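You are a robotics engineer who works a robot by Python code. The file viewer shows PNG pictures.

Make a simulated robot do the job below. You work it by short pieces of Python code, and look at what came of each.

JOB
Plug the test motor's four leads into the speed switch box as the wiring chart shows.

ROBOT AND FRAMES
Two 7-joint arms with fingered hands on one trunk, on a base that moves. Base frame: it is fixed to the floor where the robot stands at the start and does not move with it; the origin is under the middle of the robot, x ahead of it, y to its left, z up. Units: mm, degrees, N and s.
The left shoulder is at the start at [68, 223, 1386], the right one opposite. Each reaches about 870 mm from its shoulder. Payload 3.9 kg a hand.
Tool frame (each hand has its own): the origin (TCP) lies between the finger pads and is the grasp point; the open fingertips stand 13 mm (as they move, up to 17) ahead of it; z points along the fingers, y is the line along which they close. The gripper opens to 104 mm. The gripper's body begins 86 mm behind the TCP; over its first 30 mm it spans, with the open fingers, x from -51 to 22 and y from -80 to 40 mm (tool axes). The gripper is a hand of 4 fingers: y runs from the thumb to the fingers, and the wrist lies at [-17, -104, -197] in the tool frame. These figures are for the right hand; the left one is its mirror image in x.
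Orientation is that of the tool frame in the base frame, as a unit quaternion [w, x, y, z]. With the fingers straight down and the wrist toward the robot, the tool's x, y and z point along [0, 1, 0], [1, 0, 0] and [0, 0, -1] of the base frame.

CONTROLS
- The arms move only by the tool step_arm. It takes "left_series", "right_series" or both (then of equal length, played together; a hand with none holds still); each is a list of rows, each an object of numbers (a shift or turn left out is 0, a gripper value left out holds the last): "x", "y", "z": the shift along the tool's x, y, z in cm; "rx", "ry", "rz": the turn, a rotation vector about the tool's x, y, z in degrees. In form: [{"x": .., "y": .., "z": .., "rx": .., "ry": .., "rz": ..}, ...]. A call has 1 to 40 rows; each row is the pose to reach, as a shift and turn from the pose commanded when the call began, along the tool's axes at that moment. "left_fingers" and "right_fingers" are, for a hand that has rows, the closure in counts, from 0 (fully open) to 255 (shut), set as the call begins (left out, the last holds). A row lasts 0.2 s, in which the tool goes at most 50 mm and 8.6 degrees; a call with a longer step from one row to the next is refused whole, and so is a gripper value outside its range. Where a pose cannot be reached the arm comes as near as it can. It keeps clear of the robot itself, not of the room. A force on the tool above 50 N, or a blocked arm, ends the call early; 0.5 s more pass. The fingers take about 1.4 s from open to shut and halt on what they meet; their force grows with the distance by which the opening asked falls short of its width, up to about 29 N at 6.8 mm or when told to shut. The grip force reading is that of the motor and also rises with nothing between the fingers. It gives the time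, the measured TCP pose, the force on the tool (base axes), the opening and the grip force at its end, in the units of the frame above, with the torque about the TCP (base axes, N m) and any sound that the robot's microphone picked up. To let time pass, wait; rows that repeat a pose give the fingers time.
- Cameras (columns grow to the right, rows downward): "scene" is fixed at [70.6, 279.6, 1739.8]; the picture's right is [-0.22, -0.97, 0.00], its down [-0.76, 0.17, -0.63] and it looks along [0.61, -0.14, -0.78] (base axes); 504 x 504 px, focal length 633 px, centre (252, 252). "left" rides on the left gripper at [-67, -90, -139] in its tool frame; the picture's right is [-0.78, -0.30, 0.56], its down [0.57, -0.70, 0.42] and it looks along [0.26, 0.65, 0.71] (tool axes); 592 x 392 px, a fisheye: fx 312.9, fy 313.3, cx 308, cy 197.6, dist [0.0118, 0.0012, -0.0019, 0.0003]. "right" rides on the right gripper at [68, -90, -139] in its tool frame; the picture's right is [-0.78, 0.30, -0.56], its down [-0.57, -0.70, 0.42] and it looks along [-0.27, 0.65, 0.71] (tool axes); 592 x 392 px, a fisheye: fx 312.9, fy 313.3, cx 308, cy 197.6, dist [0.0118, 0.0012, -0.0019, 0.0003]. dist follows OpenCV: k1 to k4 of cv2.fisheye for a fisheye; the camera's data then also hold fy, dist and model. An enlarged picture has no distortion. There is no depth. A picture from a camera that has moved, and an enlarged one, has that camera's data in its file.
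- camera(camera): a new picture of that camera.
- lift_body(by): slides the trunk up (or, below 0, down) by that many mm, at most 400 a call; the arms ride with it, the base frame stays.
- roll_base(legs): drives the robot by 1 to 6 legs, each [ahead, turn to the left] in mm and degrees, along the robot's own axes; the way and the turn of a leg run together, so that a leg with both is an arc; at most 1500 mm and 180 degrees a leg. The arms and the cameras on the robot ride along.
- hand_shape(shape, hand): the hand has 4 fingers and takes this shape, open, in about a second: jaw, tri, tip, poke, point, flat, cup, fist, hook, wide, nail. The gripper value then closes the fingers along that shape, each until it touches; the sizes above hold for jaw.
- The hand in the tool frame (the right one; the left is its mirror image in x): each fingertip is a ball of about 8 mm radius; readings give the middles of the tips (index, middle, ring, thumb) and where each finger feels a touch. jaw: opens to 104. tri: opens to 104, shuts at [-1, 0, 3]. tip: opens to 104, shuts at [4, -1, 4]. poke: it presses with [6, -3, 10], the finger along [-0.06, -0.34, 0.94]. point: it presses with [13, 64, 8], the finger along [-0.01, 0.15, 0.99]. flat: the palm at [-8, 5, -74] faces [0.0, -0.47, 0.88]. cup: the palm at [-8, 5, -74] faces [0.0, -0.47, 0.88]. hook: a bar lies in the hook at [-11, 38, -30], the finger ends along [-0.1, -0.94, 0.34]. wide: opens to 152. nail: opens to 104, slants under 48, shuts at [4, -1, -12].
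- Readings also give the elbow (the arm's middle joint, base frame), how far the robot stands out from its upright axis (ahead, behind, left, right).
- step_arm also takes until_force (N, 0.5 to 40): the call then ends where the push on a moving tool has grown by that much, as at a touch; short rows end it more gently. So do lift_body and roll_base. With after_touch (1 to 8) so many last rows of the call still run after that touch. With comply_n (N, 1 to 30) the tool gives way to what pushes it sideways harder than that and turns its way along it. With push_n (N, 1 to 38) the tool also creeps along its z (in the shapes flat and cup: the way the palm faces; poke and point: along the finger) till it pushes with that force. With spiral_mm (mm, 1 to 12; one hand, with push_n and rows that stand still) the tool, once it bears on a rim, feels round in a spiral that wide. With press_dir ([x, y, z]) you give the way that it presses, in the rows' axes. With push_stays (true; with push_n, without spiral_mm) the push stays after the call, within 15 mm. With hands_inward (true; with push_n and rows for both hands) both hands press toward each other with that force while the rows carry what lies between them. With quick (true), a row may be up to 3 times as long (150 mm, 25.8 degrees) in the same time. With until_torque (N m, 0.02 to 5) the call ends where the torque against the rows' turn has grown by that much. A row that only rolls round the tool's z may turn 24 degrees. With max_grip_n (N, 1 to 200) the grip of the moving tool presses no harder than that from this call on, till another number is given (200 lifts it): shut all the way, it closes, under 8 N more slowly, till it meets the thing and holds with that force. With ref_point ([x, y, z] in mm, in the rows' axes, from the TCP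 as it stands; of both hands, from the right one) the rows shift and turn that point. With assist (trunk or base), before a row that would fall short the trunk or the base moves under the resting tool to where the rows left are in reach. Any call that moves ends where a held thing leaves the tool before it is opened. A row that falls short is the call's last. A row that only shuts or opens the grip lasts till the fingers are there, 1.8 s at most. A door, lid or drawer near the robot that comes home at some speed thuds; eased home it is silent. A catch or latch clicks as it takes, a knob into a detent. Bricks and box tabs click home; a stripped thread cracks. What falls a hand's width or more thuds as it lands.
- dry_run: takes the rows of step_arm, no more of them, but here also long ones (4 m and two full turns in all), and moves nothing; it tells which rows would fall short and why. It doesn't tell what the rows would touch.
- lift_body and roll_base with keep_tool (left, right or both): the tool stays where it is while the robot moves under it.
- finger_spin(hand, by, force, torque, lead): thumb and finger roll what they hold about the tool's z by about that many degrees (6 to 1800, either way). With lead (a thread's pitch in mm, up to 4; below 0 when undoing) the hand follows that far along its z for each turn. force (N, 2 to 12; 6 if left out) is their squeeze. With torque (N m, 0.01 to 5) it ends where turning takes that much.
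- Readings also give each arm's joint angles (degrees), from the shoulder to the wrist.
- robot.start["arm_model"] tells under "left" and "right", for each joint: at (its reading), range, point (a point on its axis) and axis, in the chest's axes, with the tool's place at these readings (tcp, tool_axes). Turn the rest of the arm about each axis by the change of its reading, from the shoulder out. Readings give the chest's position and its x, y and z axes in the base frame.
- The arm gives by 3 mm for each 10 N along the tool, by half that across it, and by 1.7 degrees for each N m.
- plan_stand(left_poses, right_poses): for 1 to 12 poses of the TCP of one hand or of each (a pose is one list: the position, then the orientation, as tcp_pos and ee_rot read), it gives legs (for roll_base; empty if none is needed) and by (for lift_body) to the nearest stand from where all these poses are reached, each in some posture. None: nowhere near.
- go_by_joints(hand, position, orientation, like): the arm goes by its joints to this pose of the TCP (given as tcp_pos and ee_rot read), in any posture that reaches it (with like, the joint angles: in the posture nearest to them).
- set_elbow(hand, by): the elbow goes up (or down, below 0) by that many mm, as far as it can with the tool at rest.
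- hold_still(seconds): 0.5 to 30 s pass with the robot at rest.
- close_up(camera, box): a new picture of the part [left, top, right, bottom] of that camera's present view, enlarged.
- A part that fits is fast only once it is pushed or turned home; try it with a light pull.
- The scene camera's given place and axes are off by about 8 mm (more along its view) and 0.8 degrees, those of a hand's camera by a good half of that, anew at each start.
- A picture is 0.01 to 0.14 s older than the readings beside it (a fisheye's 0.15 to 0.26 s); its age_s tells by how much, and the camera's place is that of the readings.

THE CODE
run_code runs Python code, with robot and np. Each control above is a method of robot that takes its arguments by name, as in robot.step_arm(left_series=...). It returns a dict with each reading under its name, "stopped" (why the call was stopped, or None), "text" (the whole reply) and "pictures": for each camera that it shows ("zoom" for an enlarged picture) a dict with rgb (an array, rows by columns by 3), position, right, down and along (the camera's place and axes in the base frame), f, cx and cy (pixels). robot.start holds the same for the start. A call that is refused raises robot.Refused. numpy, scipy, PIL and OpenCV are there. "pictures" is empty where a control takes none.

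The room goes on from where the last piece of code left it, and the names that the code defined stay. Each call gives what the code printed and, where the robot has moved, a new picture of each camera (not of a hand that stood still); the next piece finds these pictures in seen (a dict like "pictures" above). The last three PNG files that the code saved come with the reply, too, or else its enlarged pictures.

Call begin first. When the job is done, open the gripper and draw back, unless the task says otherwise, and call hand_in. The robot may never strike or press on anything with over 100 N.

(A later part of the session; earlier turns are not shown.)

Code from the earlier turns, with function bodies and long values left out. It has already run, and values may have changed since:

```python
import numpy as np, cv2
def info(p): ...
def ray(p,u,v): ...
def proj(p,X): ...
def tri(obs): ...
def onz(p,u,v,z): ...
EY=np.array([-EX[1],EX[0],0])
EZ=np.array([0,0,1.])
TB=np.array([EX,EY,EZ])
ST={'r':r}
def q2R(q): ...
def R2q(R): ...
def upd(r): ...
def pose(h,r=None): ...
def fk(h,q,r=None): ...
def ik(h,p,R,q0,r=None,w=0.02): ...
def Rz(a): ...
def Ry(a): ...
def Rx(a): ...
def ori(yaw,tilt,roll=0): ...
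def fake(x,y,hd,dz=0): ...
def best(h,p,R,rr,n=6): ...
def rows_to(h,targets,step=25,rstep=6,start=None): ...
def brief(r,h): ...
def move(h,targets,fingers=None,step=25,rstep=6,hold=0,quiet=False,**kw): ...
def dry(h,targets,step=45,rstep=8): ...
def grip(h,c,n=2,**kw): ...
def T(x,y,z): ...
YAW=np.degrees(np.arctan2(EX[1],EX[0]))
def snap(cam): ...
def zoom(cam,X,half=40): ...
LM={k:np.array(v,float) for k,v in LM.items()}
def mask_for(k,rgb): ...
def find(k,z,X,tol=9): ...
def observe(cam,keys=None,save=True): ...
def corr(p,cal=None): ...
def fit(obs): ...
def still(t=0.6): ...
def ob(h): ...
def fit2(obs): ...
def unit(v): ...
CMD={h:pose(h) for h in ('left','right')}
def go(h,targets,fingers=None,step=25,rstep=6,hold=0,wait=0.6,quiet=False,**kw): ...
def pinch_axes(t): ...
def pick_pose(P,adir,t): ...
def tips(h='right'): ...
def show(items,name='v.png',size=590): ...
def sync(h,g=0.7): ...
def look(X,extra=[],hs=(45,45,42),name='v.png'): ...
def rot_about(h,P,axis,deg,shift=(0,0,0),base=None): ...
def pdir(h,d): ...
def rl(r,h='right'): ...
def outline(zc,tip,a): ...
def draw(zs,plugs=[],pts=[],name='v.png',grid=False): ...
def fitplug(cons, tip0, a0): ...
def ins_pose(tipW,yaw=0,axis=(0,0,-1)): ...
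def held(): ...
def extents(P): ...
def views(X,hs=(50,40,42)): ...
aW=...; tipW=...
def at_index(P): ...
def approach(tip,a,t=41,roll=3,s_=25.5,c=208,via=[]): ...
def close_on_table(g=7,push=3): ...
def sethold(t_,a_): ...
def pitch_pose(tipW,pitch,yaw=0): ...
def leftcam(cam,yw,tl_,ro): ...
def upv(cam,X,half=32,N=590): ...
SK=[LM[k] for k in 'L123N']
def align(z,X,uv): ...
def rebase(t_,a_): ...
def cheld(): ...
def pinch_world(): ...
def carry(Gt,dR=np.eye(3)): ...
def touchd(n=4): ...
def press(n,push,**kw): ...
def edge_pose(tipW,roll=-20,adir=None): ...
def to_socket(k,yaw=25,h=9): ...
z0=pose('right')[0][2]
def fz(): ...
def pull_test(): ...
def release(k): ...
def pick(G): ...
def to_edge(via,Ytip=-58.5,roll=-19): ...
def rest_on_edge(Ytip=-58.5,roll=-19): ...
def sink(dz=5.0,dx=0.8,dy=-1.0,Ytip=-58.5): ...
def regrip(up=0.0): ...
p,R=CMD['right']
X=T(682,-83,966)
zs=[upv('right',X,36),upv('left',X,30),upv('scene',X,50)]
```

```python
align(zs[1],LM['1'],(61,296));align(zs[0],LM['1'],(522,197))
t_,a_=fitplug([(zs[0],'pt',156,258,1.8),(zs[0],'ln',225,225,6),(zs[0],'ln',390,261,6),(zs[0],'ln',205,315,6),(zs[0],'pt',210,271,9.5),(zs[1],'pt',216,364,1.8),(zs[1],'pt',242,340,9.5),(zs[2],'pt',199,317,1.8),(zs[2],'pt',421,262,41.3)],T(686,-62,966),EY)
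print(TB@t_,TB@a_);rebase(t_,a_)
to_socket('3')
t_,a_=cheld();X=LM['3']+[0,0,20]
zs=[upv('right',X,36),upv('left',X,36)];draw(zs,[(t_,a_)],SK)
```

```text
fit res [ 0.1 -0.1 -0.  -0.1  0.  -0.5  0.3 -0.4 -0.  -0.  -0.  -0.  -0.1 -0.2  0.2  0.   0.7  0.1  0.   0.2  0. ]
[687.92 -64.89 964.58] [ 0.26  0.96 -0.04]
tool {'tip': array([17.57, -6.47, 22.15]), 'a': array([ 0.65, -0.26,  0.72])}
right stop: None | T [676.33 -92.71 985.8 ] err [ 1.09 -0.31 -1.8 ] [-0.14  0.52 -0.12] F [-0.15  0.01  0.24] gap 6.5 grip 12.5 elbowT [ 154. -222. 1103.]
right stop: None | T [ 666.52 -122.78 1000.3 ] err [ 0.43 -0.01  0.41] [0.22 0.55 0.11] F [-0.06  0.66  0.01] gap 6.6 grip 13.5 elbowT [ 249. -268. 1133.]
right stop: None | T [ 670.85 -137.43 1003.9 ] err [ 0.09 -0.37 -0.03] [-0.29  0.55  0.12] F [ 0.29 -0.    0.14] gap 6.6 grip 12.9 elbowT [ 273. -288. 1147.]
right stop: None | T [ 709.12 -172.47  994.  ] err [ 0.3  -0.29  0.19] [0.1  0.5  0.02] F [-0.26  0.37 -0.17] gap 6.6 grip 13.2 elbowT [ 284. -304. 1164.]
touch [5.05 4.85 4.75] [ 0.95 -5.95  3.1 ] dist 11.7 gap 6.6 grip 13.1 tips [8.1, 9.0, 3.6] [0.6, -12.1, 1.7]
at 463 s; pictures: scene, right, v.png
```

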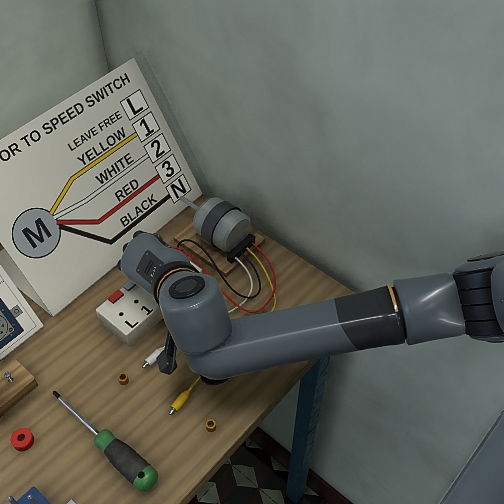

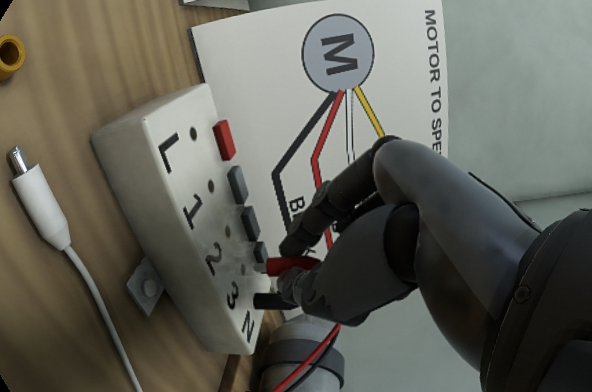

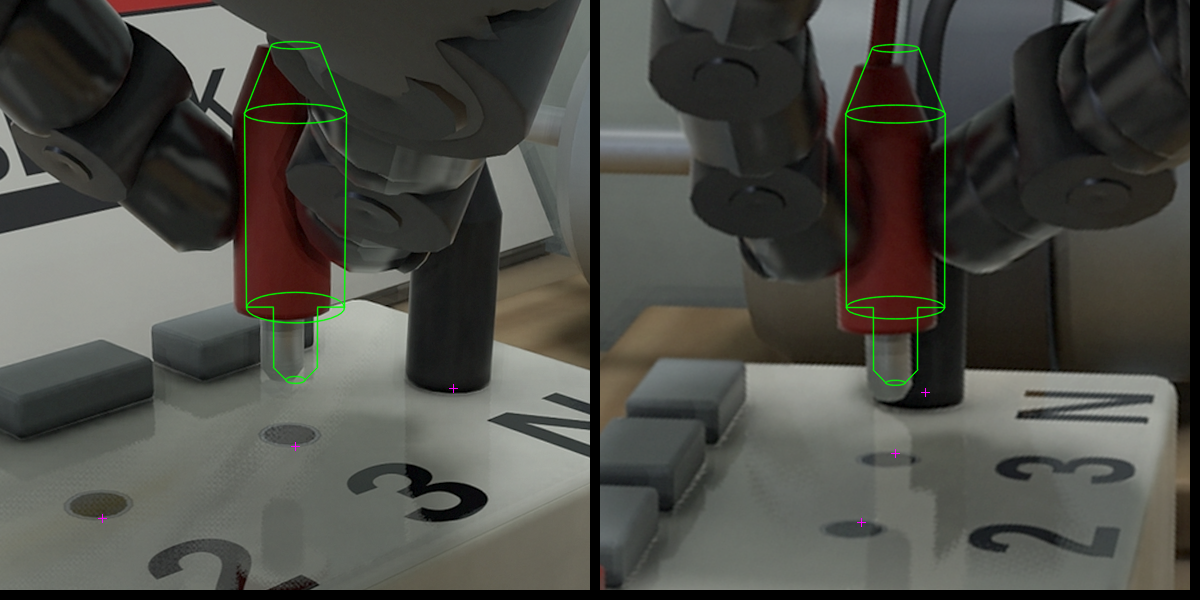

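```python
def fine(k,yaw=25):
    global zs,X
    print('tip - socket',TB@(t_-LM[k]),'axis',TB@a_);rebase(t_,a_)
    r=go('right',[ins_pose(LM[k]+[0,0,2.5],yaw)],step=2,rstep=1.5,until_force=2)
    X=LM[k]+[0,0,16]
    zs=[upv('right',X,30),upv('left',X,30)];draw(zs,[],[],name='b.png')
align(zs[0],LM['3'],(289,434));align(zs[1],LM['3'],(289,460))
t_,a_=fitplug([(zs[0],'pt',282,383,0),(zs[0],'pt',282,309,9.5),(zs[0],'ln',232,125,6),(zs[0],'ln',234,305,6),(zs[0],'ln',330,305,6),(zs[1],'pt',289,401,0),(zs[1],'pt',287,325,9.5),(zs[1],'pt',280,65,41.5)],t_,a_)
fine('3')
```

```text
fit res [ 0.1  0.   0.3  0.1 -0.   0.3  0.  -0.1 -0.1 -0.1 -0.  -0.2 -0.1 -0.  -0.2 -0.   0.  -0.1]
tip - socket [-0.29  1.52  7.68] axis [-0.03  0.04 -1.  ]
tool {'tip': array([19.58, -6.75, 22.08]), 'a': array([ 0.68, -0.28,  0.68])}
right stop: None | T [ 707.63 -171.62  986.4 ] err [-0.44  0.89 -2.15] [-0.13  0.51 -0.12] F [-0.28  0.06 -0.23] gap 4.7 grip 13.0 elbowT [ 283. -298. 1158.]
at 465 s; pictures: scene, right, b.png
```

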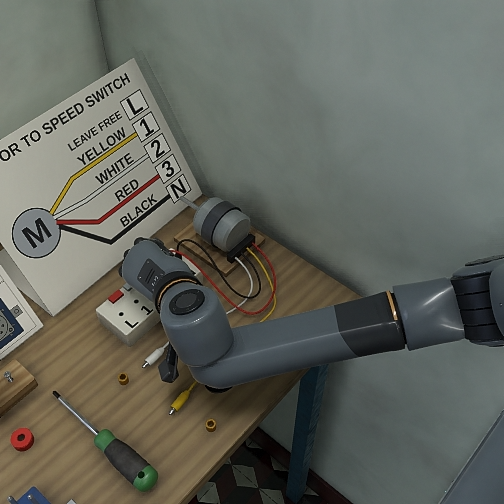

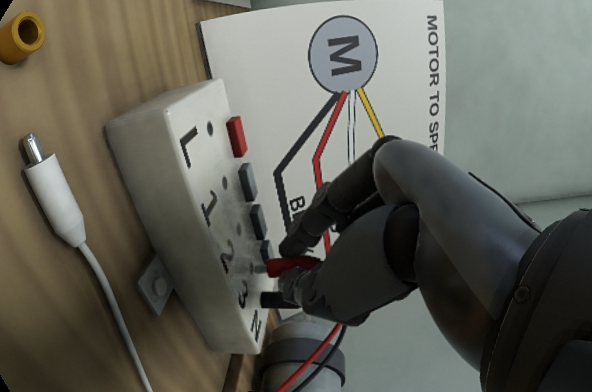

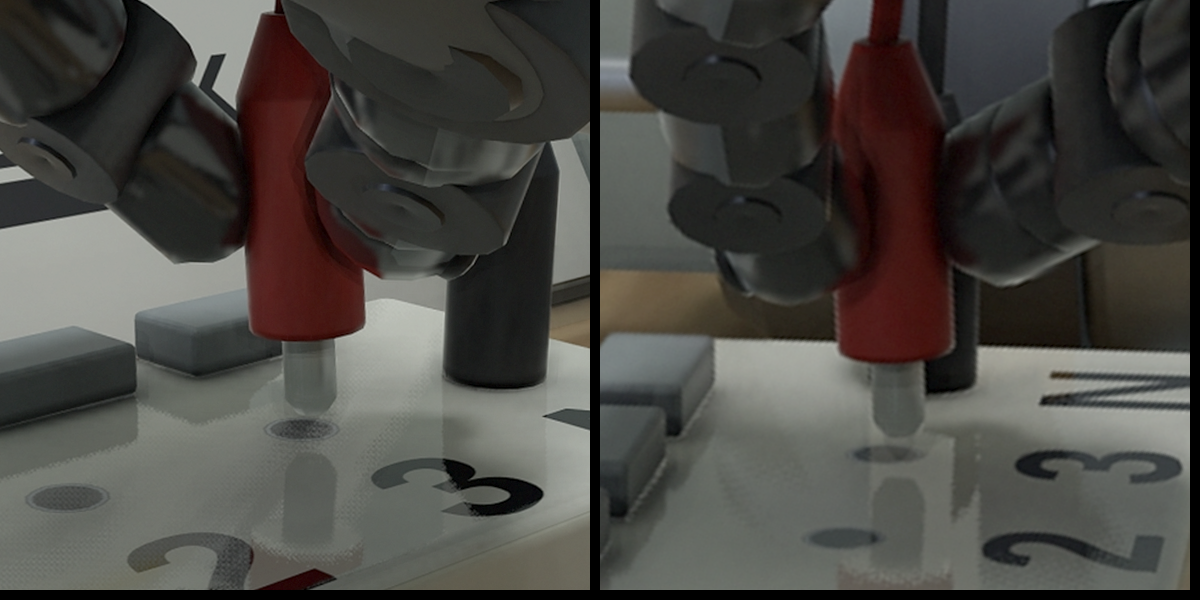

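```python
align(zs[0],LM['3'],(302,429));align(zs[1],LM['3'],(287,454))
t_,a_=fitplug([(zs[0],'pt',311,414,0),(zs[0],'pt',307,330,9.5),(zs[0],'ln',238,105,6),(zs[0],'ln',249,325,6),(zs[0],'ln',365,322,6),(zs[1],'pt',299,436,0),(zs[1],'pt',296,352,9.5),(zs[1],'pt',283,42,41.5)],t_,a_)
fine('3');touchd(2)
```

```text
fit res [-0.1 -0.  -0.2  0.1 -0.1  0.2 -0.1 -0.1 -0.1 -0.   0.1 -0.3  0.1  0.   0.3 -0.  -0.   0. ]
tip - socket [-1.18 -0.22  1.6 ] axis [-0.03 -0.03 -1.  ]
tool {'tip': array([20.  , -8.16, 22.4 ]), 'a': array([ 0.66, -0.32,  0.68])}
right stop: None | T [ 708.18 -173.39  989.4 ] err [-0.02 -0.27 -0.03] [-0.17  0.66 -0.25] F [ 0.29  0.29 -0.2 ] gap 4.7 grip 13.2 elbowT [ 276. -303. 1161.]
touch [4.55 4.4  4.9 ] [ 0.85 -5.9   3.15] dist 11.1 gap 4.7 grip 13.0 tips [8.5, 9.7, 5.4] [-1.0, -11.5, 2.0]
at 467 s; pictures: scene, b.png
```

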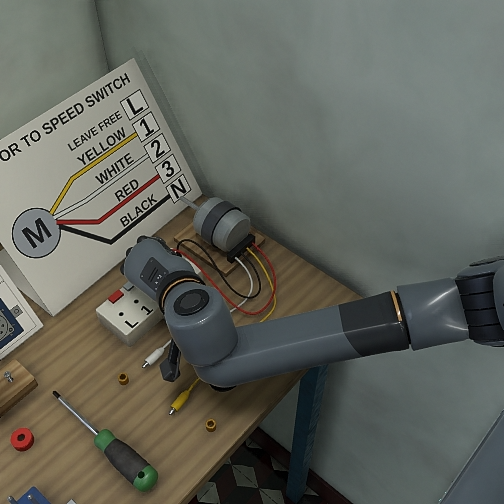

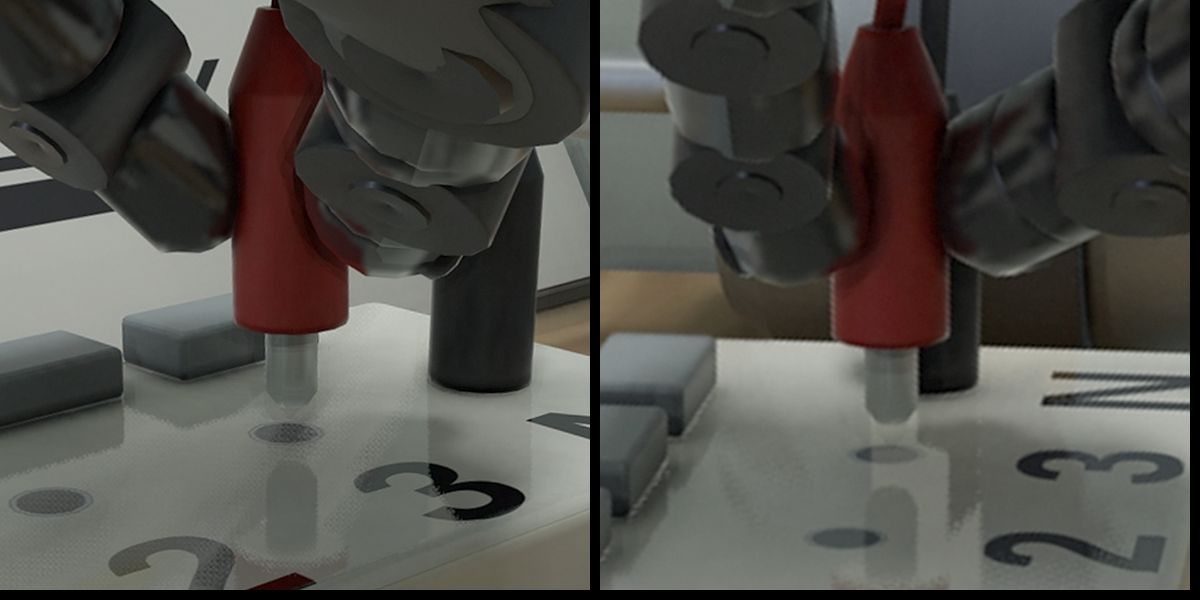

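```python
def start_in(k,dx=0,dy=0):
    global zs,X,z0
    p,R=CMD['right'];go('right',[(p+T(dx,dy,0),R)],quiet=True);p,R=CMD['right'];z0=pose('right')[0][2]
    r=go('right',[(p+T(0,0,-6.5),R)],step=0.6,until_force=4);rl(ST['r']);print([l for l in r['text'].split('\n') if 'heard' in l],'sunk',z0-pose('right')[0][2])
    X=LM[k]+[0,0,12]
    zs=[upv('right',X,30),upv('left',X,30)];draw(zs,[],[],name='b.png')
start_in('3',0.45,0.2)
```

```text
right stop: None | T [ 708.7  -172.53  982.9 ] err [ 0.04  0.39 -0.03] [-0.12  0.57 -0.21] F [-0.75 -0.07  2.46] gap 6.2 grip 13.3 elbowT [ 276. -302. 1158.]
{'ft_force': [-0.2, -0.8, 2.3], 'mean force': [-0.56, -0.5, 2.46], 'wrist_torque': [0.03, -0.02, -0.03], 'finger_gap': 6.2, 'grip_force': 13.3, 'fingertips': [[8.0, 9.7, 3.4], [-10.2, -2.0, -57.9], [-30.7, -3.9, -64.8], [-0.5, -11.4, 2.6]], 'touch': [[4.5, 5.2, 4.2], None, None, [1.1, -6.0, 3.2]]} None
[] sunk 6.300000000000068
at 471 s; pictures: scene, right, b.png
```

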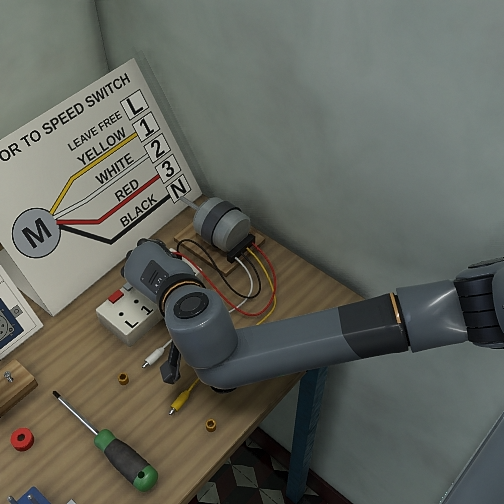

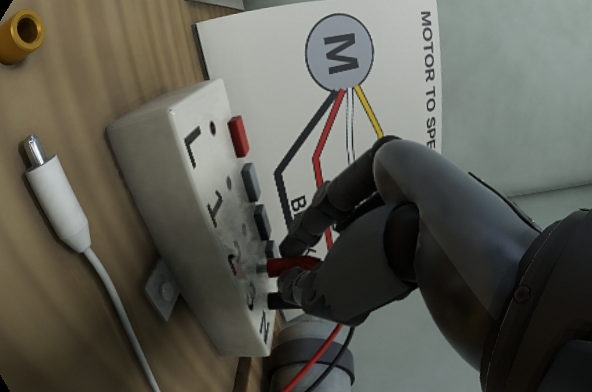

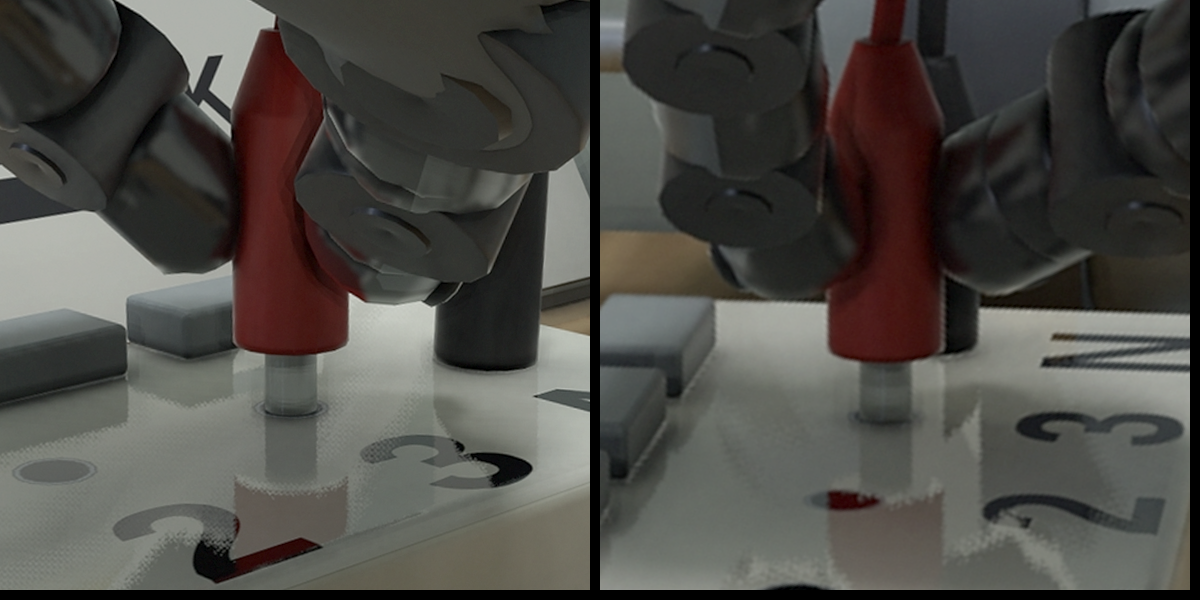

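```python
def push_home(k,d=10.5,f=9):
    global zs,X
    p,R=CMD['right']
    r=go('right',[(p+T(0,0,-d),R)],step=0.6,until_force=f);rl(ST['r']);print([l for l in r['text'].split('\n') if 'heard' in l],'sunk',z0-pose('right')[0][2])
    X=LM[k]+[0,0,12]
    zs=[upv('right',X,30),upv('left',X,30)];draw(zs,[],[],name='b.png')
push_home('3')
```

```text
right stop: None | T [ 709.75 -171.44  978.5 ] err [1.1  1.48 6.07] [-0.3   0.13 -0.02] F [-0.34  0.33 10.01] gap 6.1 grip 13.3 elbowT [ 274. -298. 1158.]
{'ft_force': [-1.3, -1.5, 10.1], 'mean force': [-0.47, 0.06, 10.01], 'wrist_torque': [0.01, -0.04, 0.0], 'finger_gap': 6.1, 'grip_force': 13.3, 'fingertips': [[8.2, 10.3, 3.7], [-10.2, -2.0, -57.9], [-30.7, -3.9, -64.8], [-0.5, -9.8, 2.6]], 'touch': [[5.4, 6.1, 3.3], None, None, [1.1, -4.8, 2.8]]} None
[] sunk 10.700000000000045
at 476 s; pictures: scene, right, b.png
```

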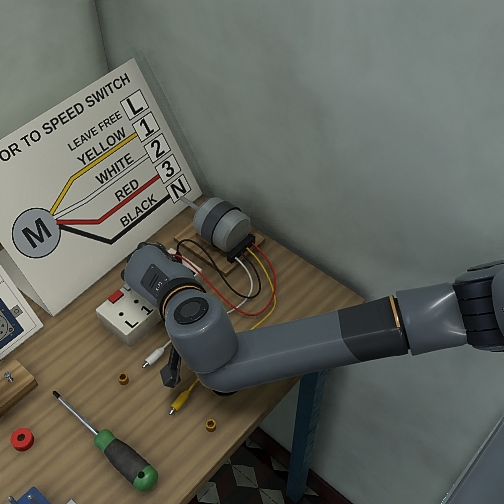

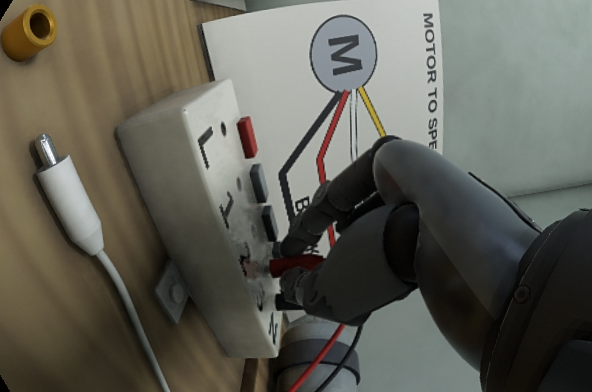

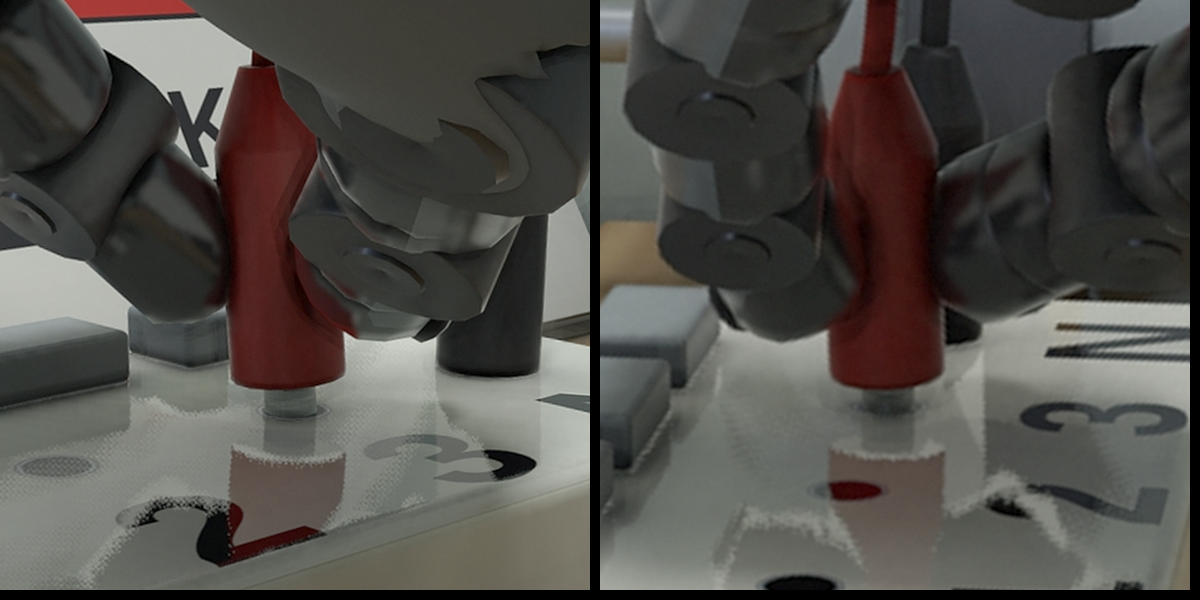

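```python
align(zs[0],LM['3'],(291,412));align(zs[1],LM['3'],(289,413))
t_,a_=fitplug([(zs[0],'pt',288,377,9.5),(zs[0],'ln',216,160,6),(zs[0],'ln',231,372,6),(zs[0],'ln',345,370,6),(zs[0],'ln',291,410,0),(zs[1],'pt',287,378,9.5),(zs[1],'pt',275,70,41.5),(zs[1],'ln',289,410,0)],LM['3']-[0,0,6],-EZ)
print('tip - socket',TB@(t_-LM['3']),'axis',TB@a_)
def straighten(k,a_,g=0.8):
    ax=np.cross(a_,-EZ);ang=np.degrees(np.arcsin(np.linalg.norm(ax)));print('lean',ang)
    go('right',[rot_about('right',LM[k]-[0,0,2],ax,ang*g)],step=1,rstep=0.8,fingers=255,max_grip_n=17,wait=0.8)
def creep(k,n=6,fmax=17):
    global zs,X
    snapped=False
    for i in range(n):
        p,R=CMD['right'];r=go('right',[(p+[0,0,-0.9],R)],wait=0,quiet=True,hold=1);CMD['right']=(p+[0,0,-0.9],R)
        f=fz();h=[l for q in (r,ST['r']) for l in q['text'].split('\n') if 'heard' in l];print(f,h,r['stopped'],ST['r']['right_grip_force'],ST['r']['right_fingertips'][3])
        if h: snapped=True
        if f[2]>fmax or r['stopped'] or (snapped and f[2]>8): break
    X=LM[k]+[0,0,12]
    zs=[upv('right',X,30),upv('left',X,30)];draw(zs,[],[],name='b.png')
straighten('3',a_);print([l for l in ST['r']['text'].split('\n') if 'heard' in l])
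creep('3',4,15)
```

```text
fit res [ 0.  -0.   0.1  0.1 -0.2 -0.2 -0.1 -0.  -0.1  0.1  0.   0.1 -0.2 -0. ]
tip - socket [-0.23 -0.07 -5.63] axis [-0.04 -0.04 -1.  ]
lean 2.9333259277859907
right stop: None | T [ 708.28 -173.09  976.3 ] err [-0.76 -0.93 -2.23] [ 0.56 -0.07  0.07] F [-1.   -0.41  8.47] gap 6.6 grip 16.4 elbowT [ 270. -304. 1157.]
[]
[-1.23 -0.62  8.22] ['heard: snap'] None 17.0 [-0.5, -9.8, 2.6]
at 478 s; pictures: scene, b.png
```

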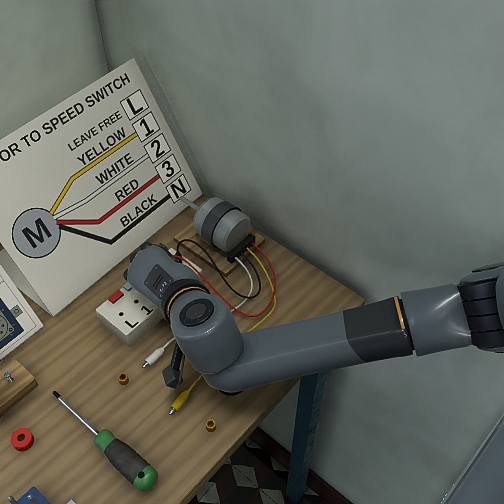

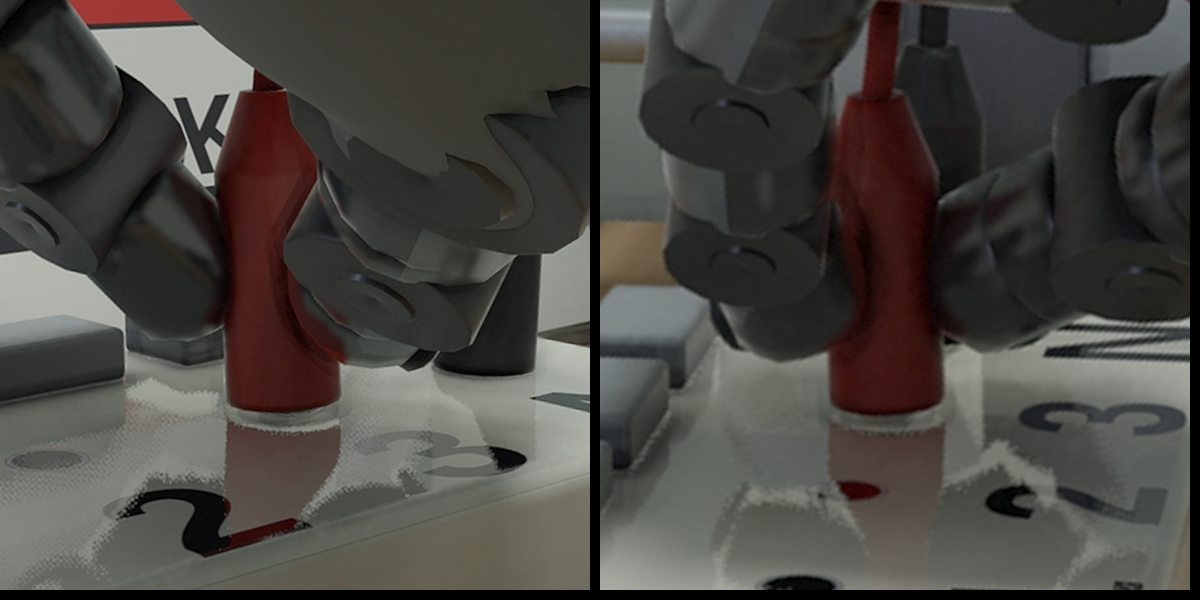

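```python
creep('3',3,11.5)
draw(zs,[],[],name='a.png')
zs=pull_test();draw(zs,[],[],name='b.png')
```

```text
[-1.55 -0.89  8.34] [] None 17.3 [0.6, -10.0, 2.7]
[-1.55 -1.    9.86] [] None 16.9 [0.6, -10.0, 2.7]
[-1.38 -1.11 11.12] [] None 17.0 [0.6, -10.0, 2.7]
up 2.0 from [-1.16 -1.27 10.94]
up 2.0 from [-1.19 -0.8   8.45]
up 1.8 from [ 0.22 -1.31  5.22]
up 1.2 from [-1.25  0.16  3.08]
up 0.6 from [-0.91 -0.01  0.4 ]
pull [-1.37  0.96 -1.7 ]
at 490 s; pictures: scene, a.png, b.png
```

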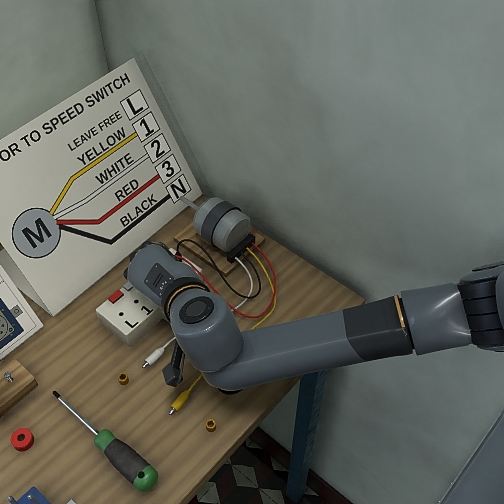

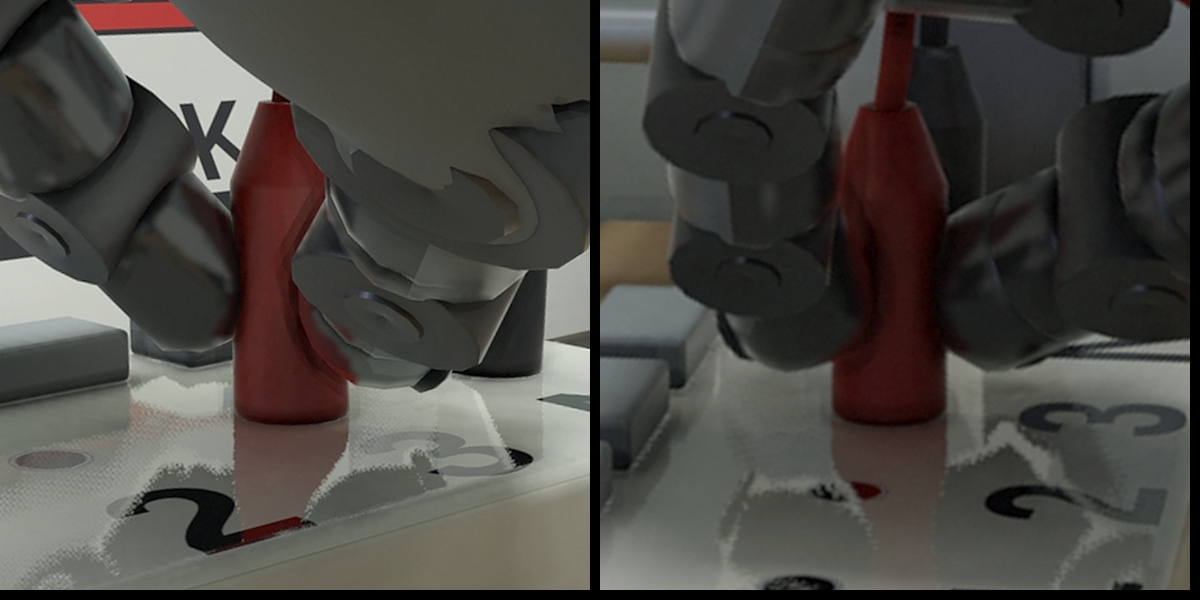

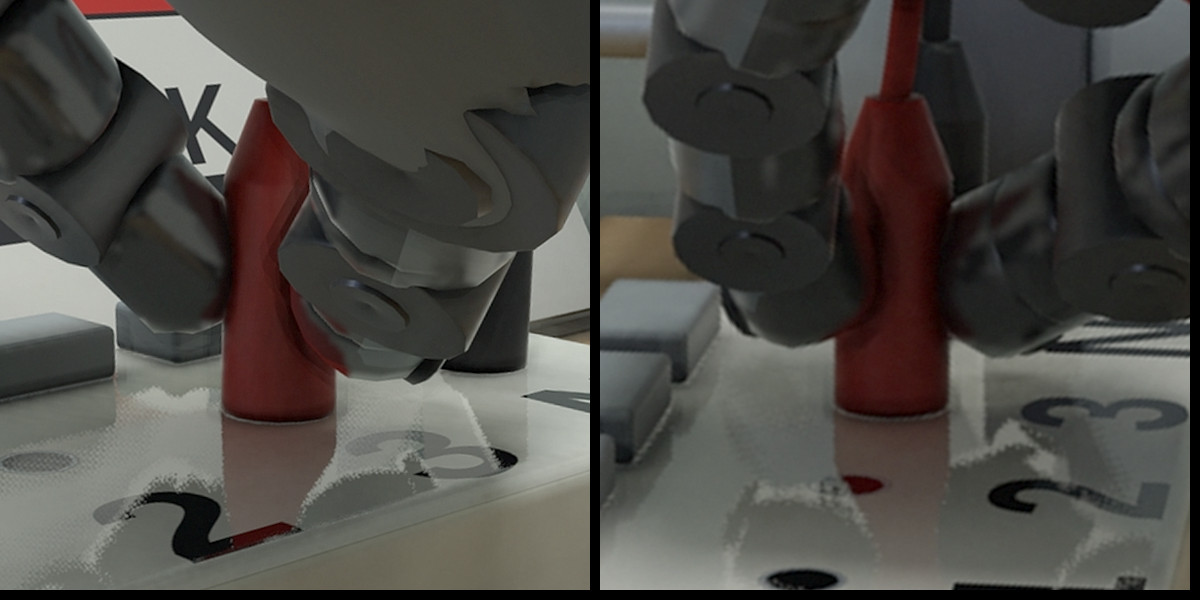

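```python
def release(k):
    p,R=CMD['right'];go('right',[(p+[0,0,-0.8],R)],quiet=True,wait=0)
    grip('right',221,n=3);rl(ST['r'])
    p,R=CMD['right'];u=-R[:,2].copy();u[2]=0;u=unit(u)
    go('right',[(p+u*7+[0,0,6],R),(p+u*30+[0,0,28],R),(p+u*50+[0,0,58],R)],step=4,until_force=4)
release('3');sync('right',0.7)
go('right',[(T(620,-110,1060),ori(YAW,-15)),(T(570,-140,1040),ori(YAW-5,10))],fingers=208,max_grip_n=7)
X=T(636,-74,926)
zs=[upv('right',X,50),upv('left',X,50),upv('scene',X,50)];draw(zs,[(tipW,aW)],[LM['ring2']])
```

```text
right c 221 gap 12.2 grip 0.0 tips [[7.6, 12.3, 4.2], [-11.4, -2.9, -45.2], [-30.7, -6.7, -54.3], [0.2, -15.9, 3.6]] F [0.1, 0.2, -0.3] None
{'ft_force': [0.1, 0.2, -0.3], 'mean force': [-0.64, -0.03, -0.11], 'wrist_torque': [0.01, -0.01, 0.02], 'finger_gap': 12.2, 'grip_force': 0.0, 'fingertips': [[7.6, 12.3, 4.2], [-11.4, -2.9, -45.2], [-30.7, -6.7, -54.3], [0.2, -15.9, 3.6]]} None
right stop: None | T [ 681.07 -133.04 1033.3 ] err [-0.23 -2.47 -6.36] [0.65 0.31 0.17] F [ 0.    0.17 -0.14] gap 12.2 grip 0.0 elbowT [ 270. -298. 1156.]
right stop: None | T [ 570.2  -138.95 1038.3 ] err [ 0.2   1.05 -1.7 ] [-0.45 -0.14  0.1 ] F [ 0.1  -0.01  0.12] gap 16.9 grip 0.0 elbowT [ 149. -296. 1132.]
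at 501 s; pictures: scene, right, v.png
```

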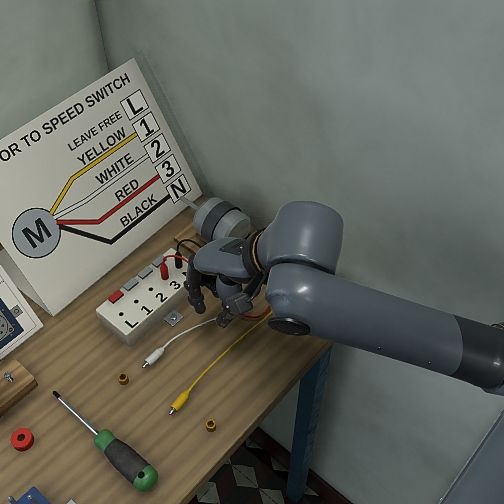

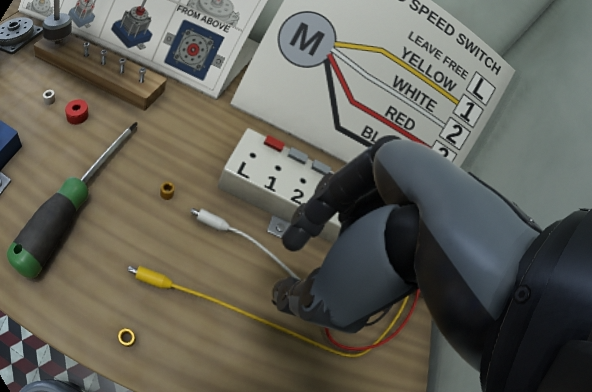

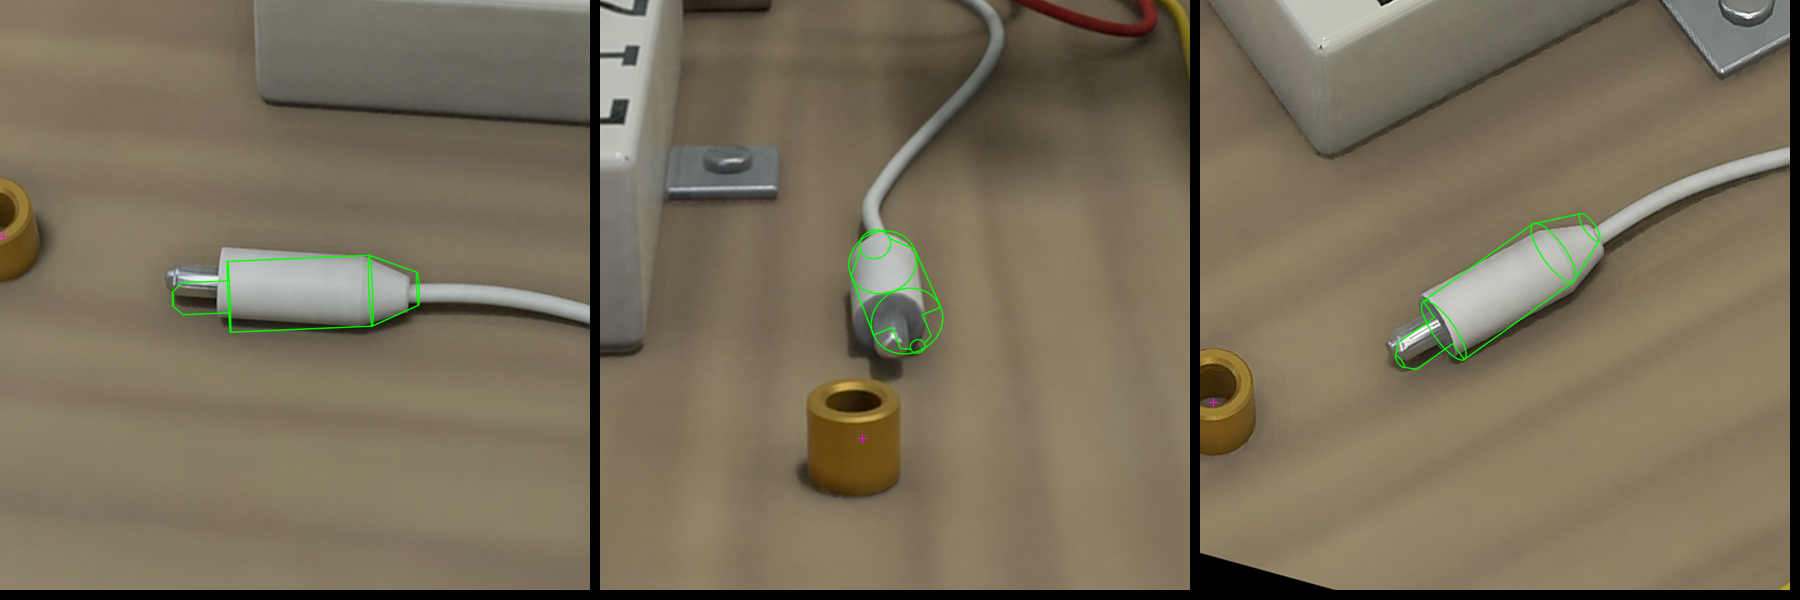

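```python
align(zs[1],LM['ring2'],(254,437))
tipW,aW=fitplug([(zs[0],'pt',177,280,1.8),(zs[0],'pt',408,293,41.3),(zs[1],'pt',289,342,1.8),(zs[2],'pt',197,347,1.8),(zs[2],'pt',398,238,41.3)],tipW,aW)
print(TB@tipW,TB@aW)
GW=tipW-26*aW;aW2=Rz(-15)@unit([aW[0],aW[1],0])
GW,PW=approach(GW+26*aW2,aW2,t=39,roll=0,s_=26,c=210);extents(PW);rl(ST['r'])
X=GW+T(8,0,8)
zs=[upv('right',X,40),upv('left',X,45),upv('scene',X,55)];draw(zs,[(tipW,aW)],list(tips()[[0,3]]))
```

```text
fit res [-0.2 -0.4 -0.2 -0.4 -0.3 -0.3 -0.2 -0.1 -0.   0.2  0.7  0.2  0.5  0.1  0.3]
[636.52 -52.25 926.28] [ 0.07  0.99 -0.15]
right stop: None | T [632.22 -82.22 959.3 ] err [ 0.47 -0.26 -1.03] [-0.27 -0.18 -0.18] F [ 0.1  -0.2   0.07] gap 16.9 grip 0.1 elbowT [ 147. -210. 1103.]
right stop: None | T [631.71 -80.72 942.7 ] err [-0.04  1.23  0.37] [-0.27 -0.18 -0.18] F [ 0.18  0.06 -0.35] gap 16.9 grip 0.1 elbowT [ 145. -208. 1100.]
right stop: None | T [631.98 -82.54 934.4 ] err [ 0.23 -0.59  0.57] [-0.27 -0.18 -0.18] F [ 0.09  0.12 -0.35] gap 16.9 grip 0.0 elbowT [ 147. -206. 1102.]
[[ 650.02  -85.1   933.95]
 [ 611.33 -113.59  962.52]
 [ 595.35 -127.58  958.18]
 [ 618.46  -70.45  935.57]] G [634.71 -77.87 929.9 ]
   cam [ 563.  -70. 1097.]   wrist [ 488. -147. 1088.]   mcp [ 659. -144. 1003.]   ringkn [ 624. -135.  923.]   palm [ 583. -158.  960.]   thumbbase [ 582.  -68. 1002.]   idxPIP [ 662. -120.  957.]
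{'ft_force': [-0.3, 0.8, -0.3], 'mean force': [0.0, 0.15, -0.35], 'wrist_torque': [0.01, 0.04, 0.02], 'finger_gap': 16.9, 'grip_force': 0.0, 'fingertips': [[8.1, 15.9, 3.7], [-11.4, -2.9, -45.2], [-30.7, -6.7, -54.3], [0.2, -18.0, 2.5]]} None
at 508 s; pictures: scene, right, v.png
```

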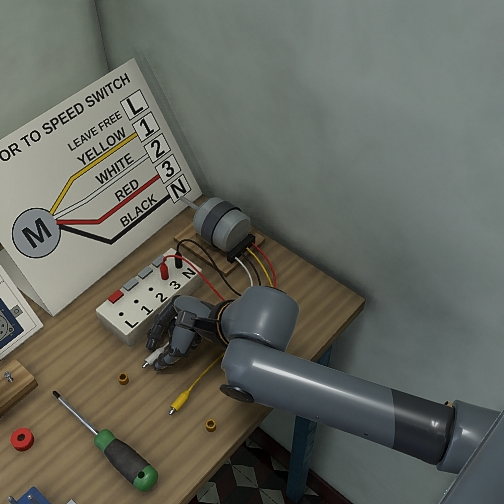

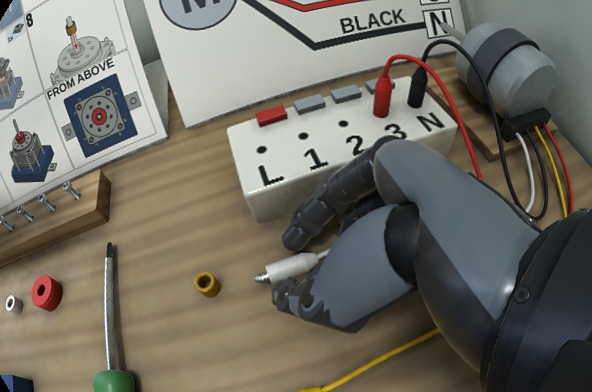

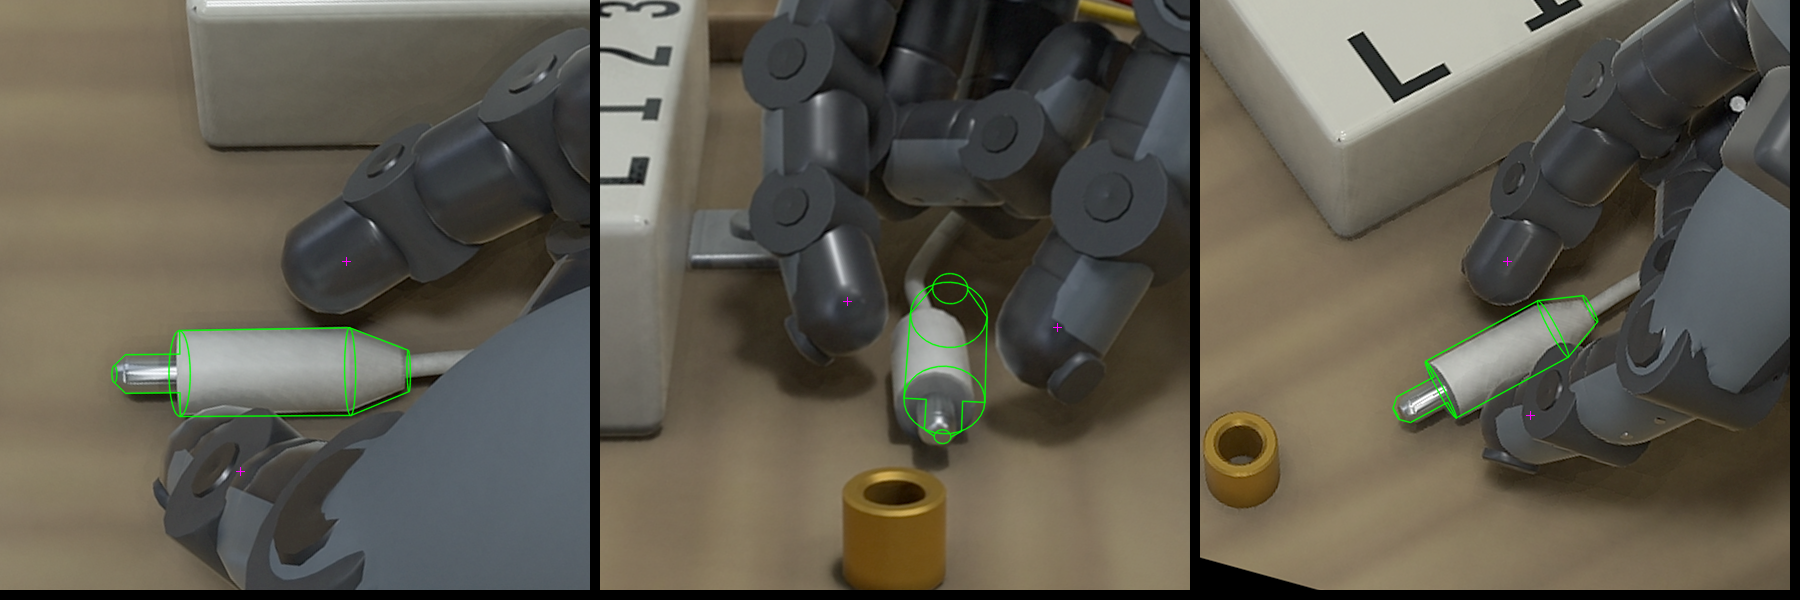

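```python
GW=T(637.3,-78,929.9)
P=rot_about('right',pinch_world(),EZ,7,T(2.5,0,0))
go('right',[P],step=1,rstep=2,until_force=2.5);print((TB@tips().T).T[[0,3]])
zs=pick(GW)
```

```text
right stop: None | T [635.09 -83.22 932.3 ] err [ 0.31 -0.94 -1.53] [-0.09  0.03 -0.1 ] F [0.16 0.11 0.27] gap 16.9 grip 0.0 elbowT [ 159. -237. 1107.]
[[653.3  -83.53 931.78]
 [620.18 -72.89 933.56]]
right stop: stopped in row 7 (right hand): the force on the tool changed by as much as was asked; the commanded pose now lies on the row's line, as far along as the tool got | T [635.23 -83.7  930.2 ] err [ 0.46 -1.42  3.37] [-0.09  0.03 -0.1 ] F [ 0.53 -0.31  0.69] gap 16.9 grip 0.1 elbowT [ 159. -237. 1107.]
{'ft_force': [1.0, -2.5, 7.7], 'mean force': [0.97, -1.18, 6.7], 'wrist_torque': [0.08, -0.09, 0.0], 'finger_gap': 17.0, 'grip_force': 0.1, 'fingertips': [[8.0, 14.8, 4.1], [-11.4, -2.9, -45.2], [-30.7, -6.7, -54.3], [0.2, -18.0, 2.5]], 'touch': [[3.3, 16.3, 13.4], None, None, [-6.5, -19.8, 12.2]]} None
[[652.79 -83.15 928.47]
 [620.59 -73.16 930.11]]
{'ft_force': [-2.2, -1.3, 7.6], 'mean force': [-1.19, -1.93, 8.51], 'wrist_torque': [0.04, 0.14, 0.04], 'finger_gap': 0.0, 'grip_force': 8.6, 'fingertips': [[7.1, 7.4, 4.8], [-10.2, -2.6, -55.5], [-30.3, -5.7, -62.7], [0.2, -12.8, 3.4]], 'touch': [[4.5, 2.9, 4.8], None, None, [-1.8, -11.6, 9.2]]} None
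[[646.43 -77.4  931.32]
 [625.52 -72.9  931.48]]
right stop: None | T [635.88 -82.31 940.7 ] err [ 0.09 -1.06 -4.1 ] [-0.21  0.12 -0.15] F [ 0.28  0.01 -0.12] gap 0.0 grip 8.9 elbowT [ 163. -235. 1109.]
no touch
at 520 s; pictures: scene, right, b.png
```

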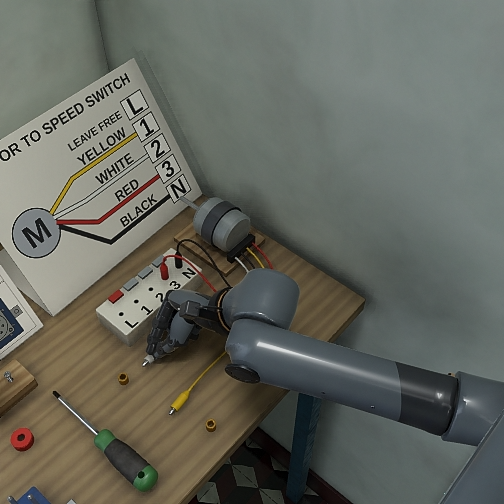

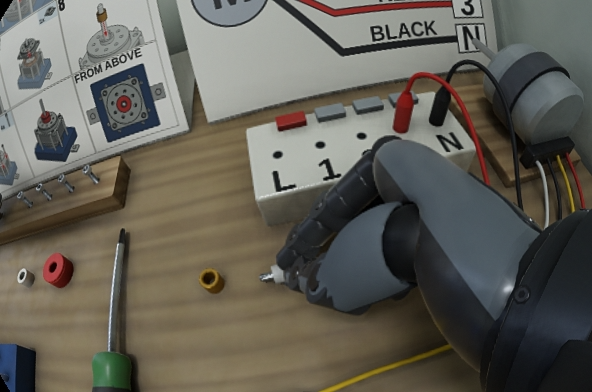

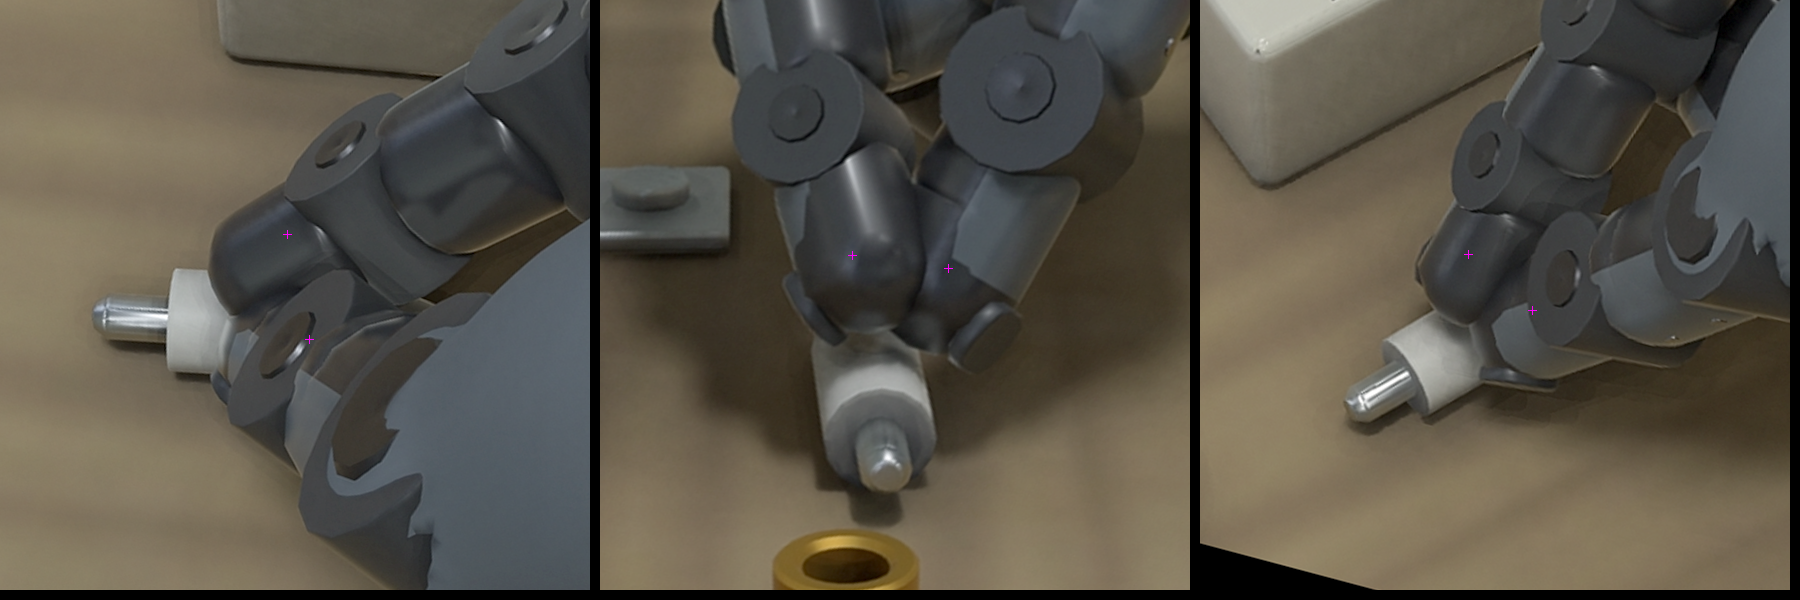

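```python
tipW=(onz(corr(zs[2]),160,403,926.5)+onz(corr(zs[0]),105,317,926.5))/2;print(TB@tipW,TB@onz(corr(zs[2]),211,374,926.5),TB@onz(corr(zs[0]),172,321,926.5))
grip('right',210,n=3)
X=GW+T(5,0,3)
zs=[upv('right',X,36),upv('left',X,36),upv('scene',X,45)];draw(zs,[(T(636.5,-52.3,926.5),unit(T(-0.04,1,0)))],list(tips()[[0,3]]))
```

```text
[637.34 -56.43 926.5 ] [638.1  -64.97 926.5 ] [637.15 -63.87 926.5 ]
right c 210 gap 16.2 grip 0.0 tips [[8.6, 16.3, 4.2], [-11.0, -3.9, -46.0], [-30.0, -6.7, -53.9], [0.5, -17.7, 3.1]] F [0.1, -1.1, 0.0] None
at 522 s; pictures: scene, right, v.png
```

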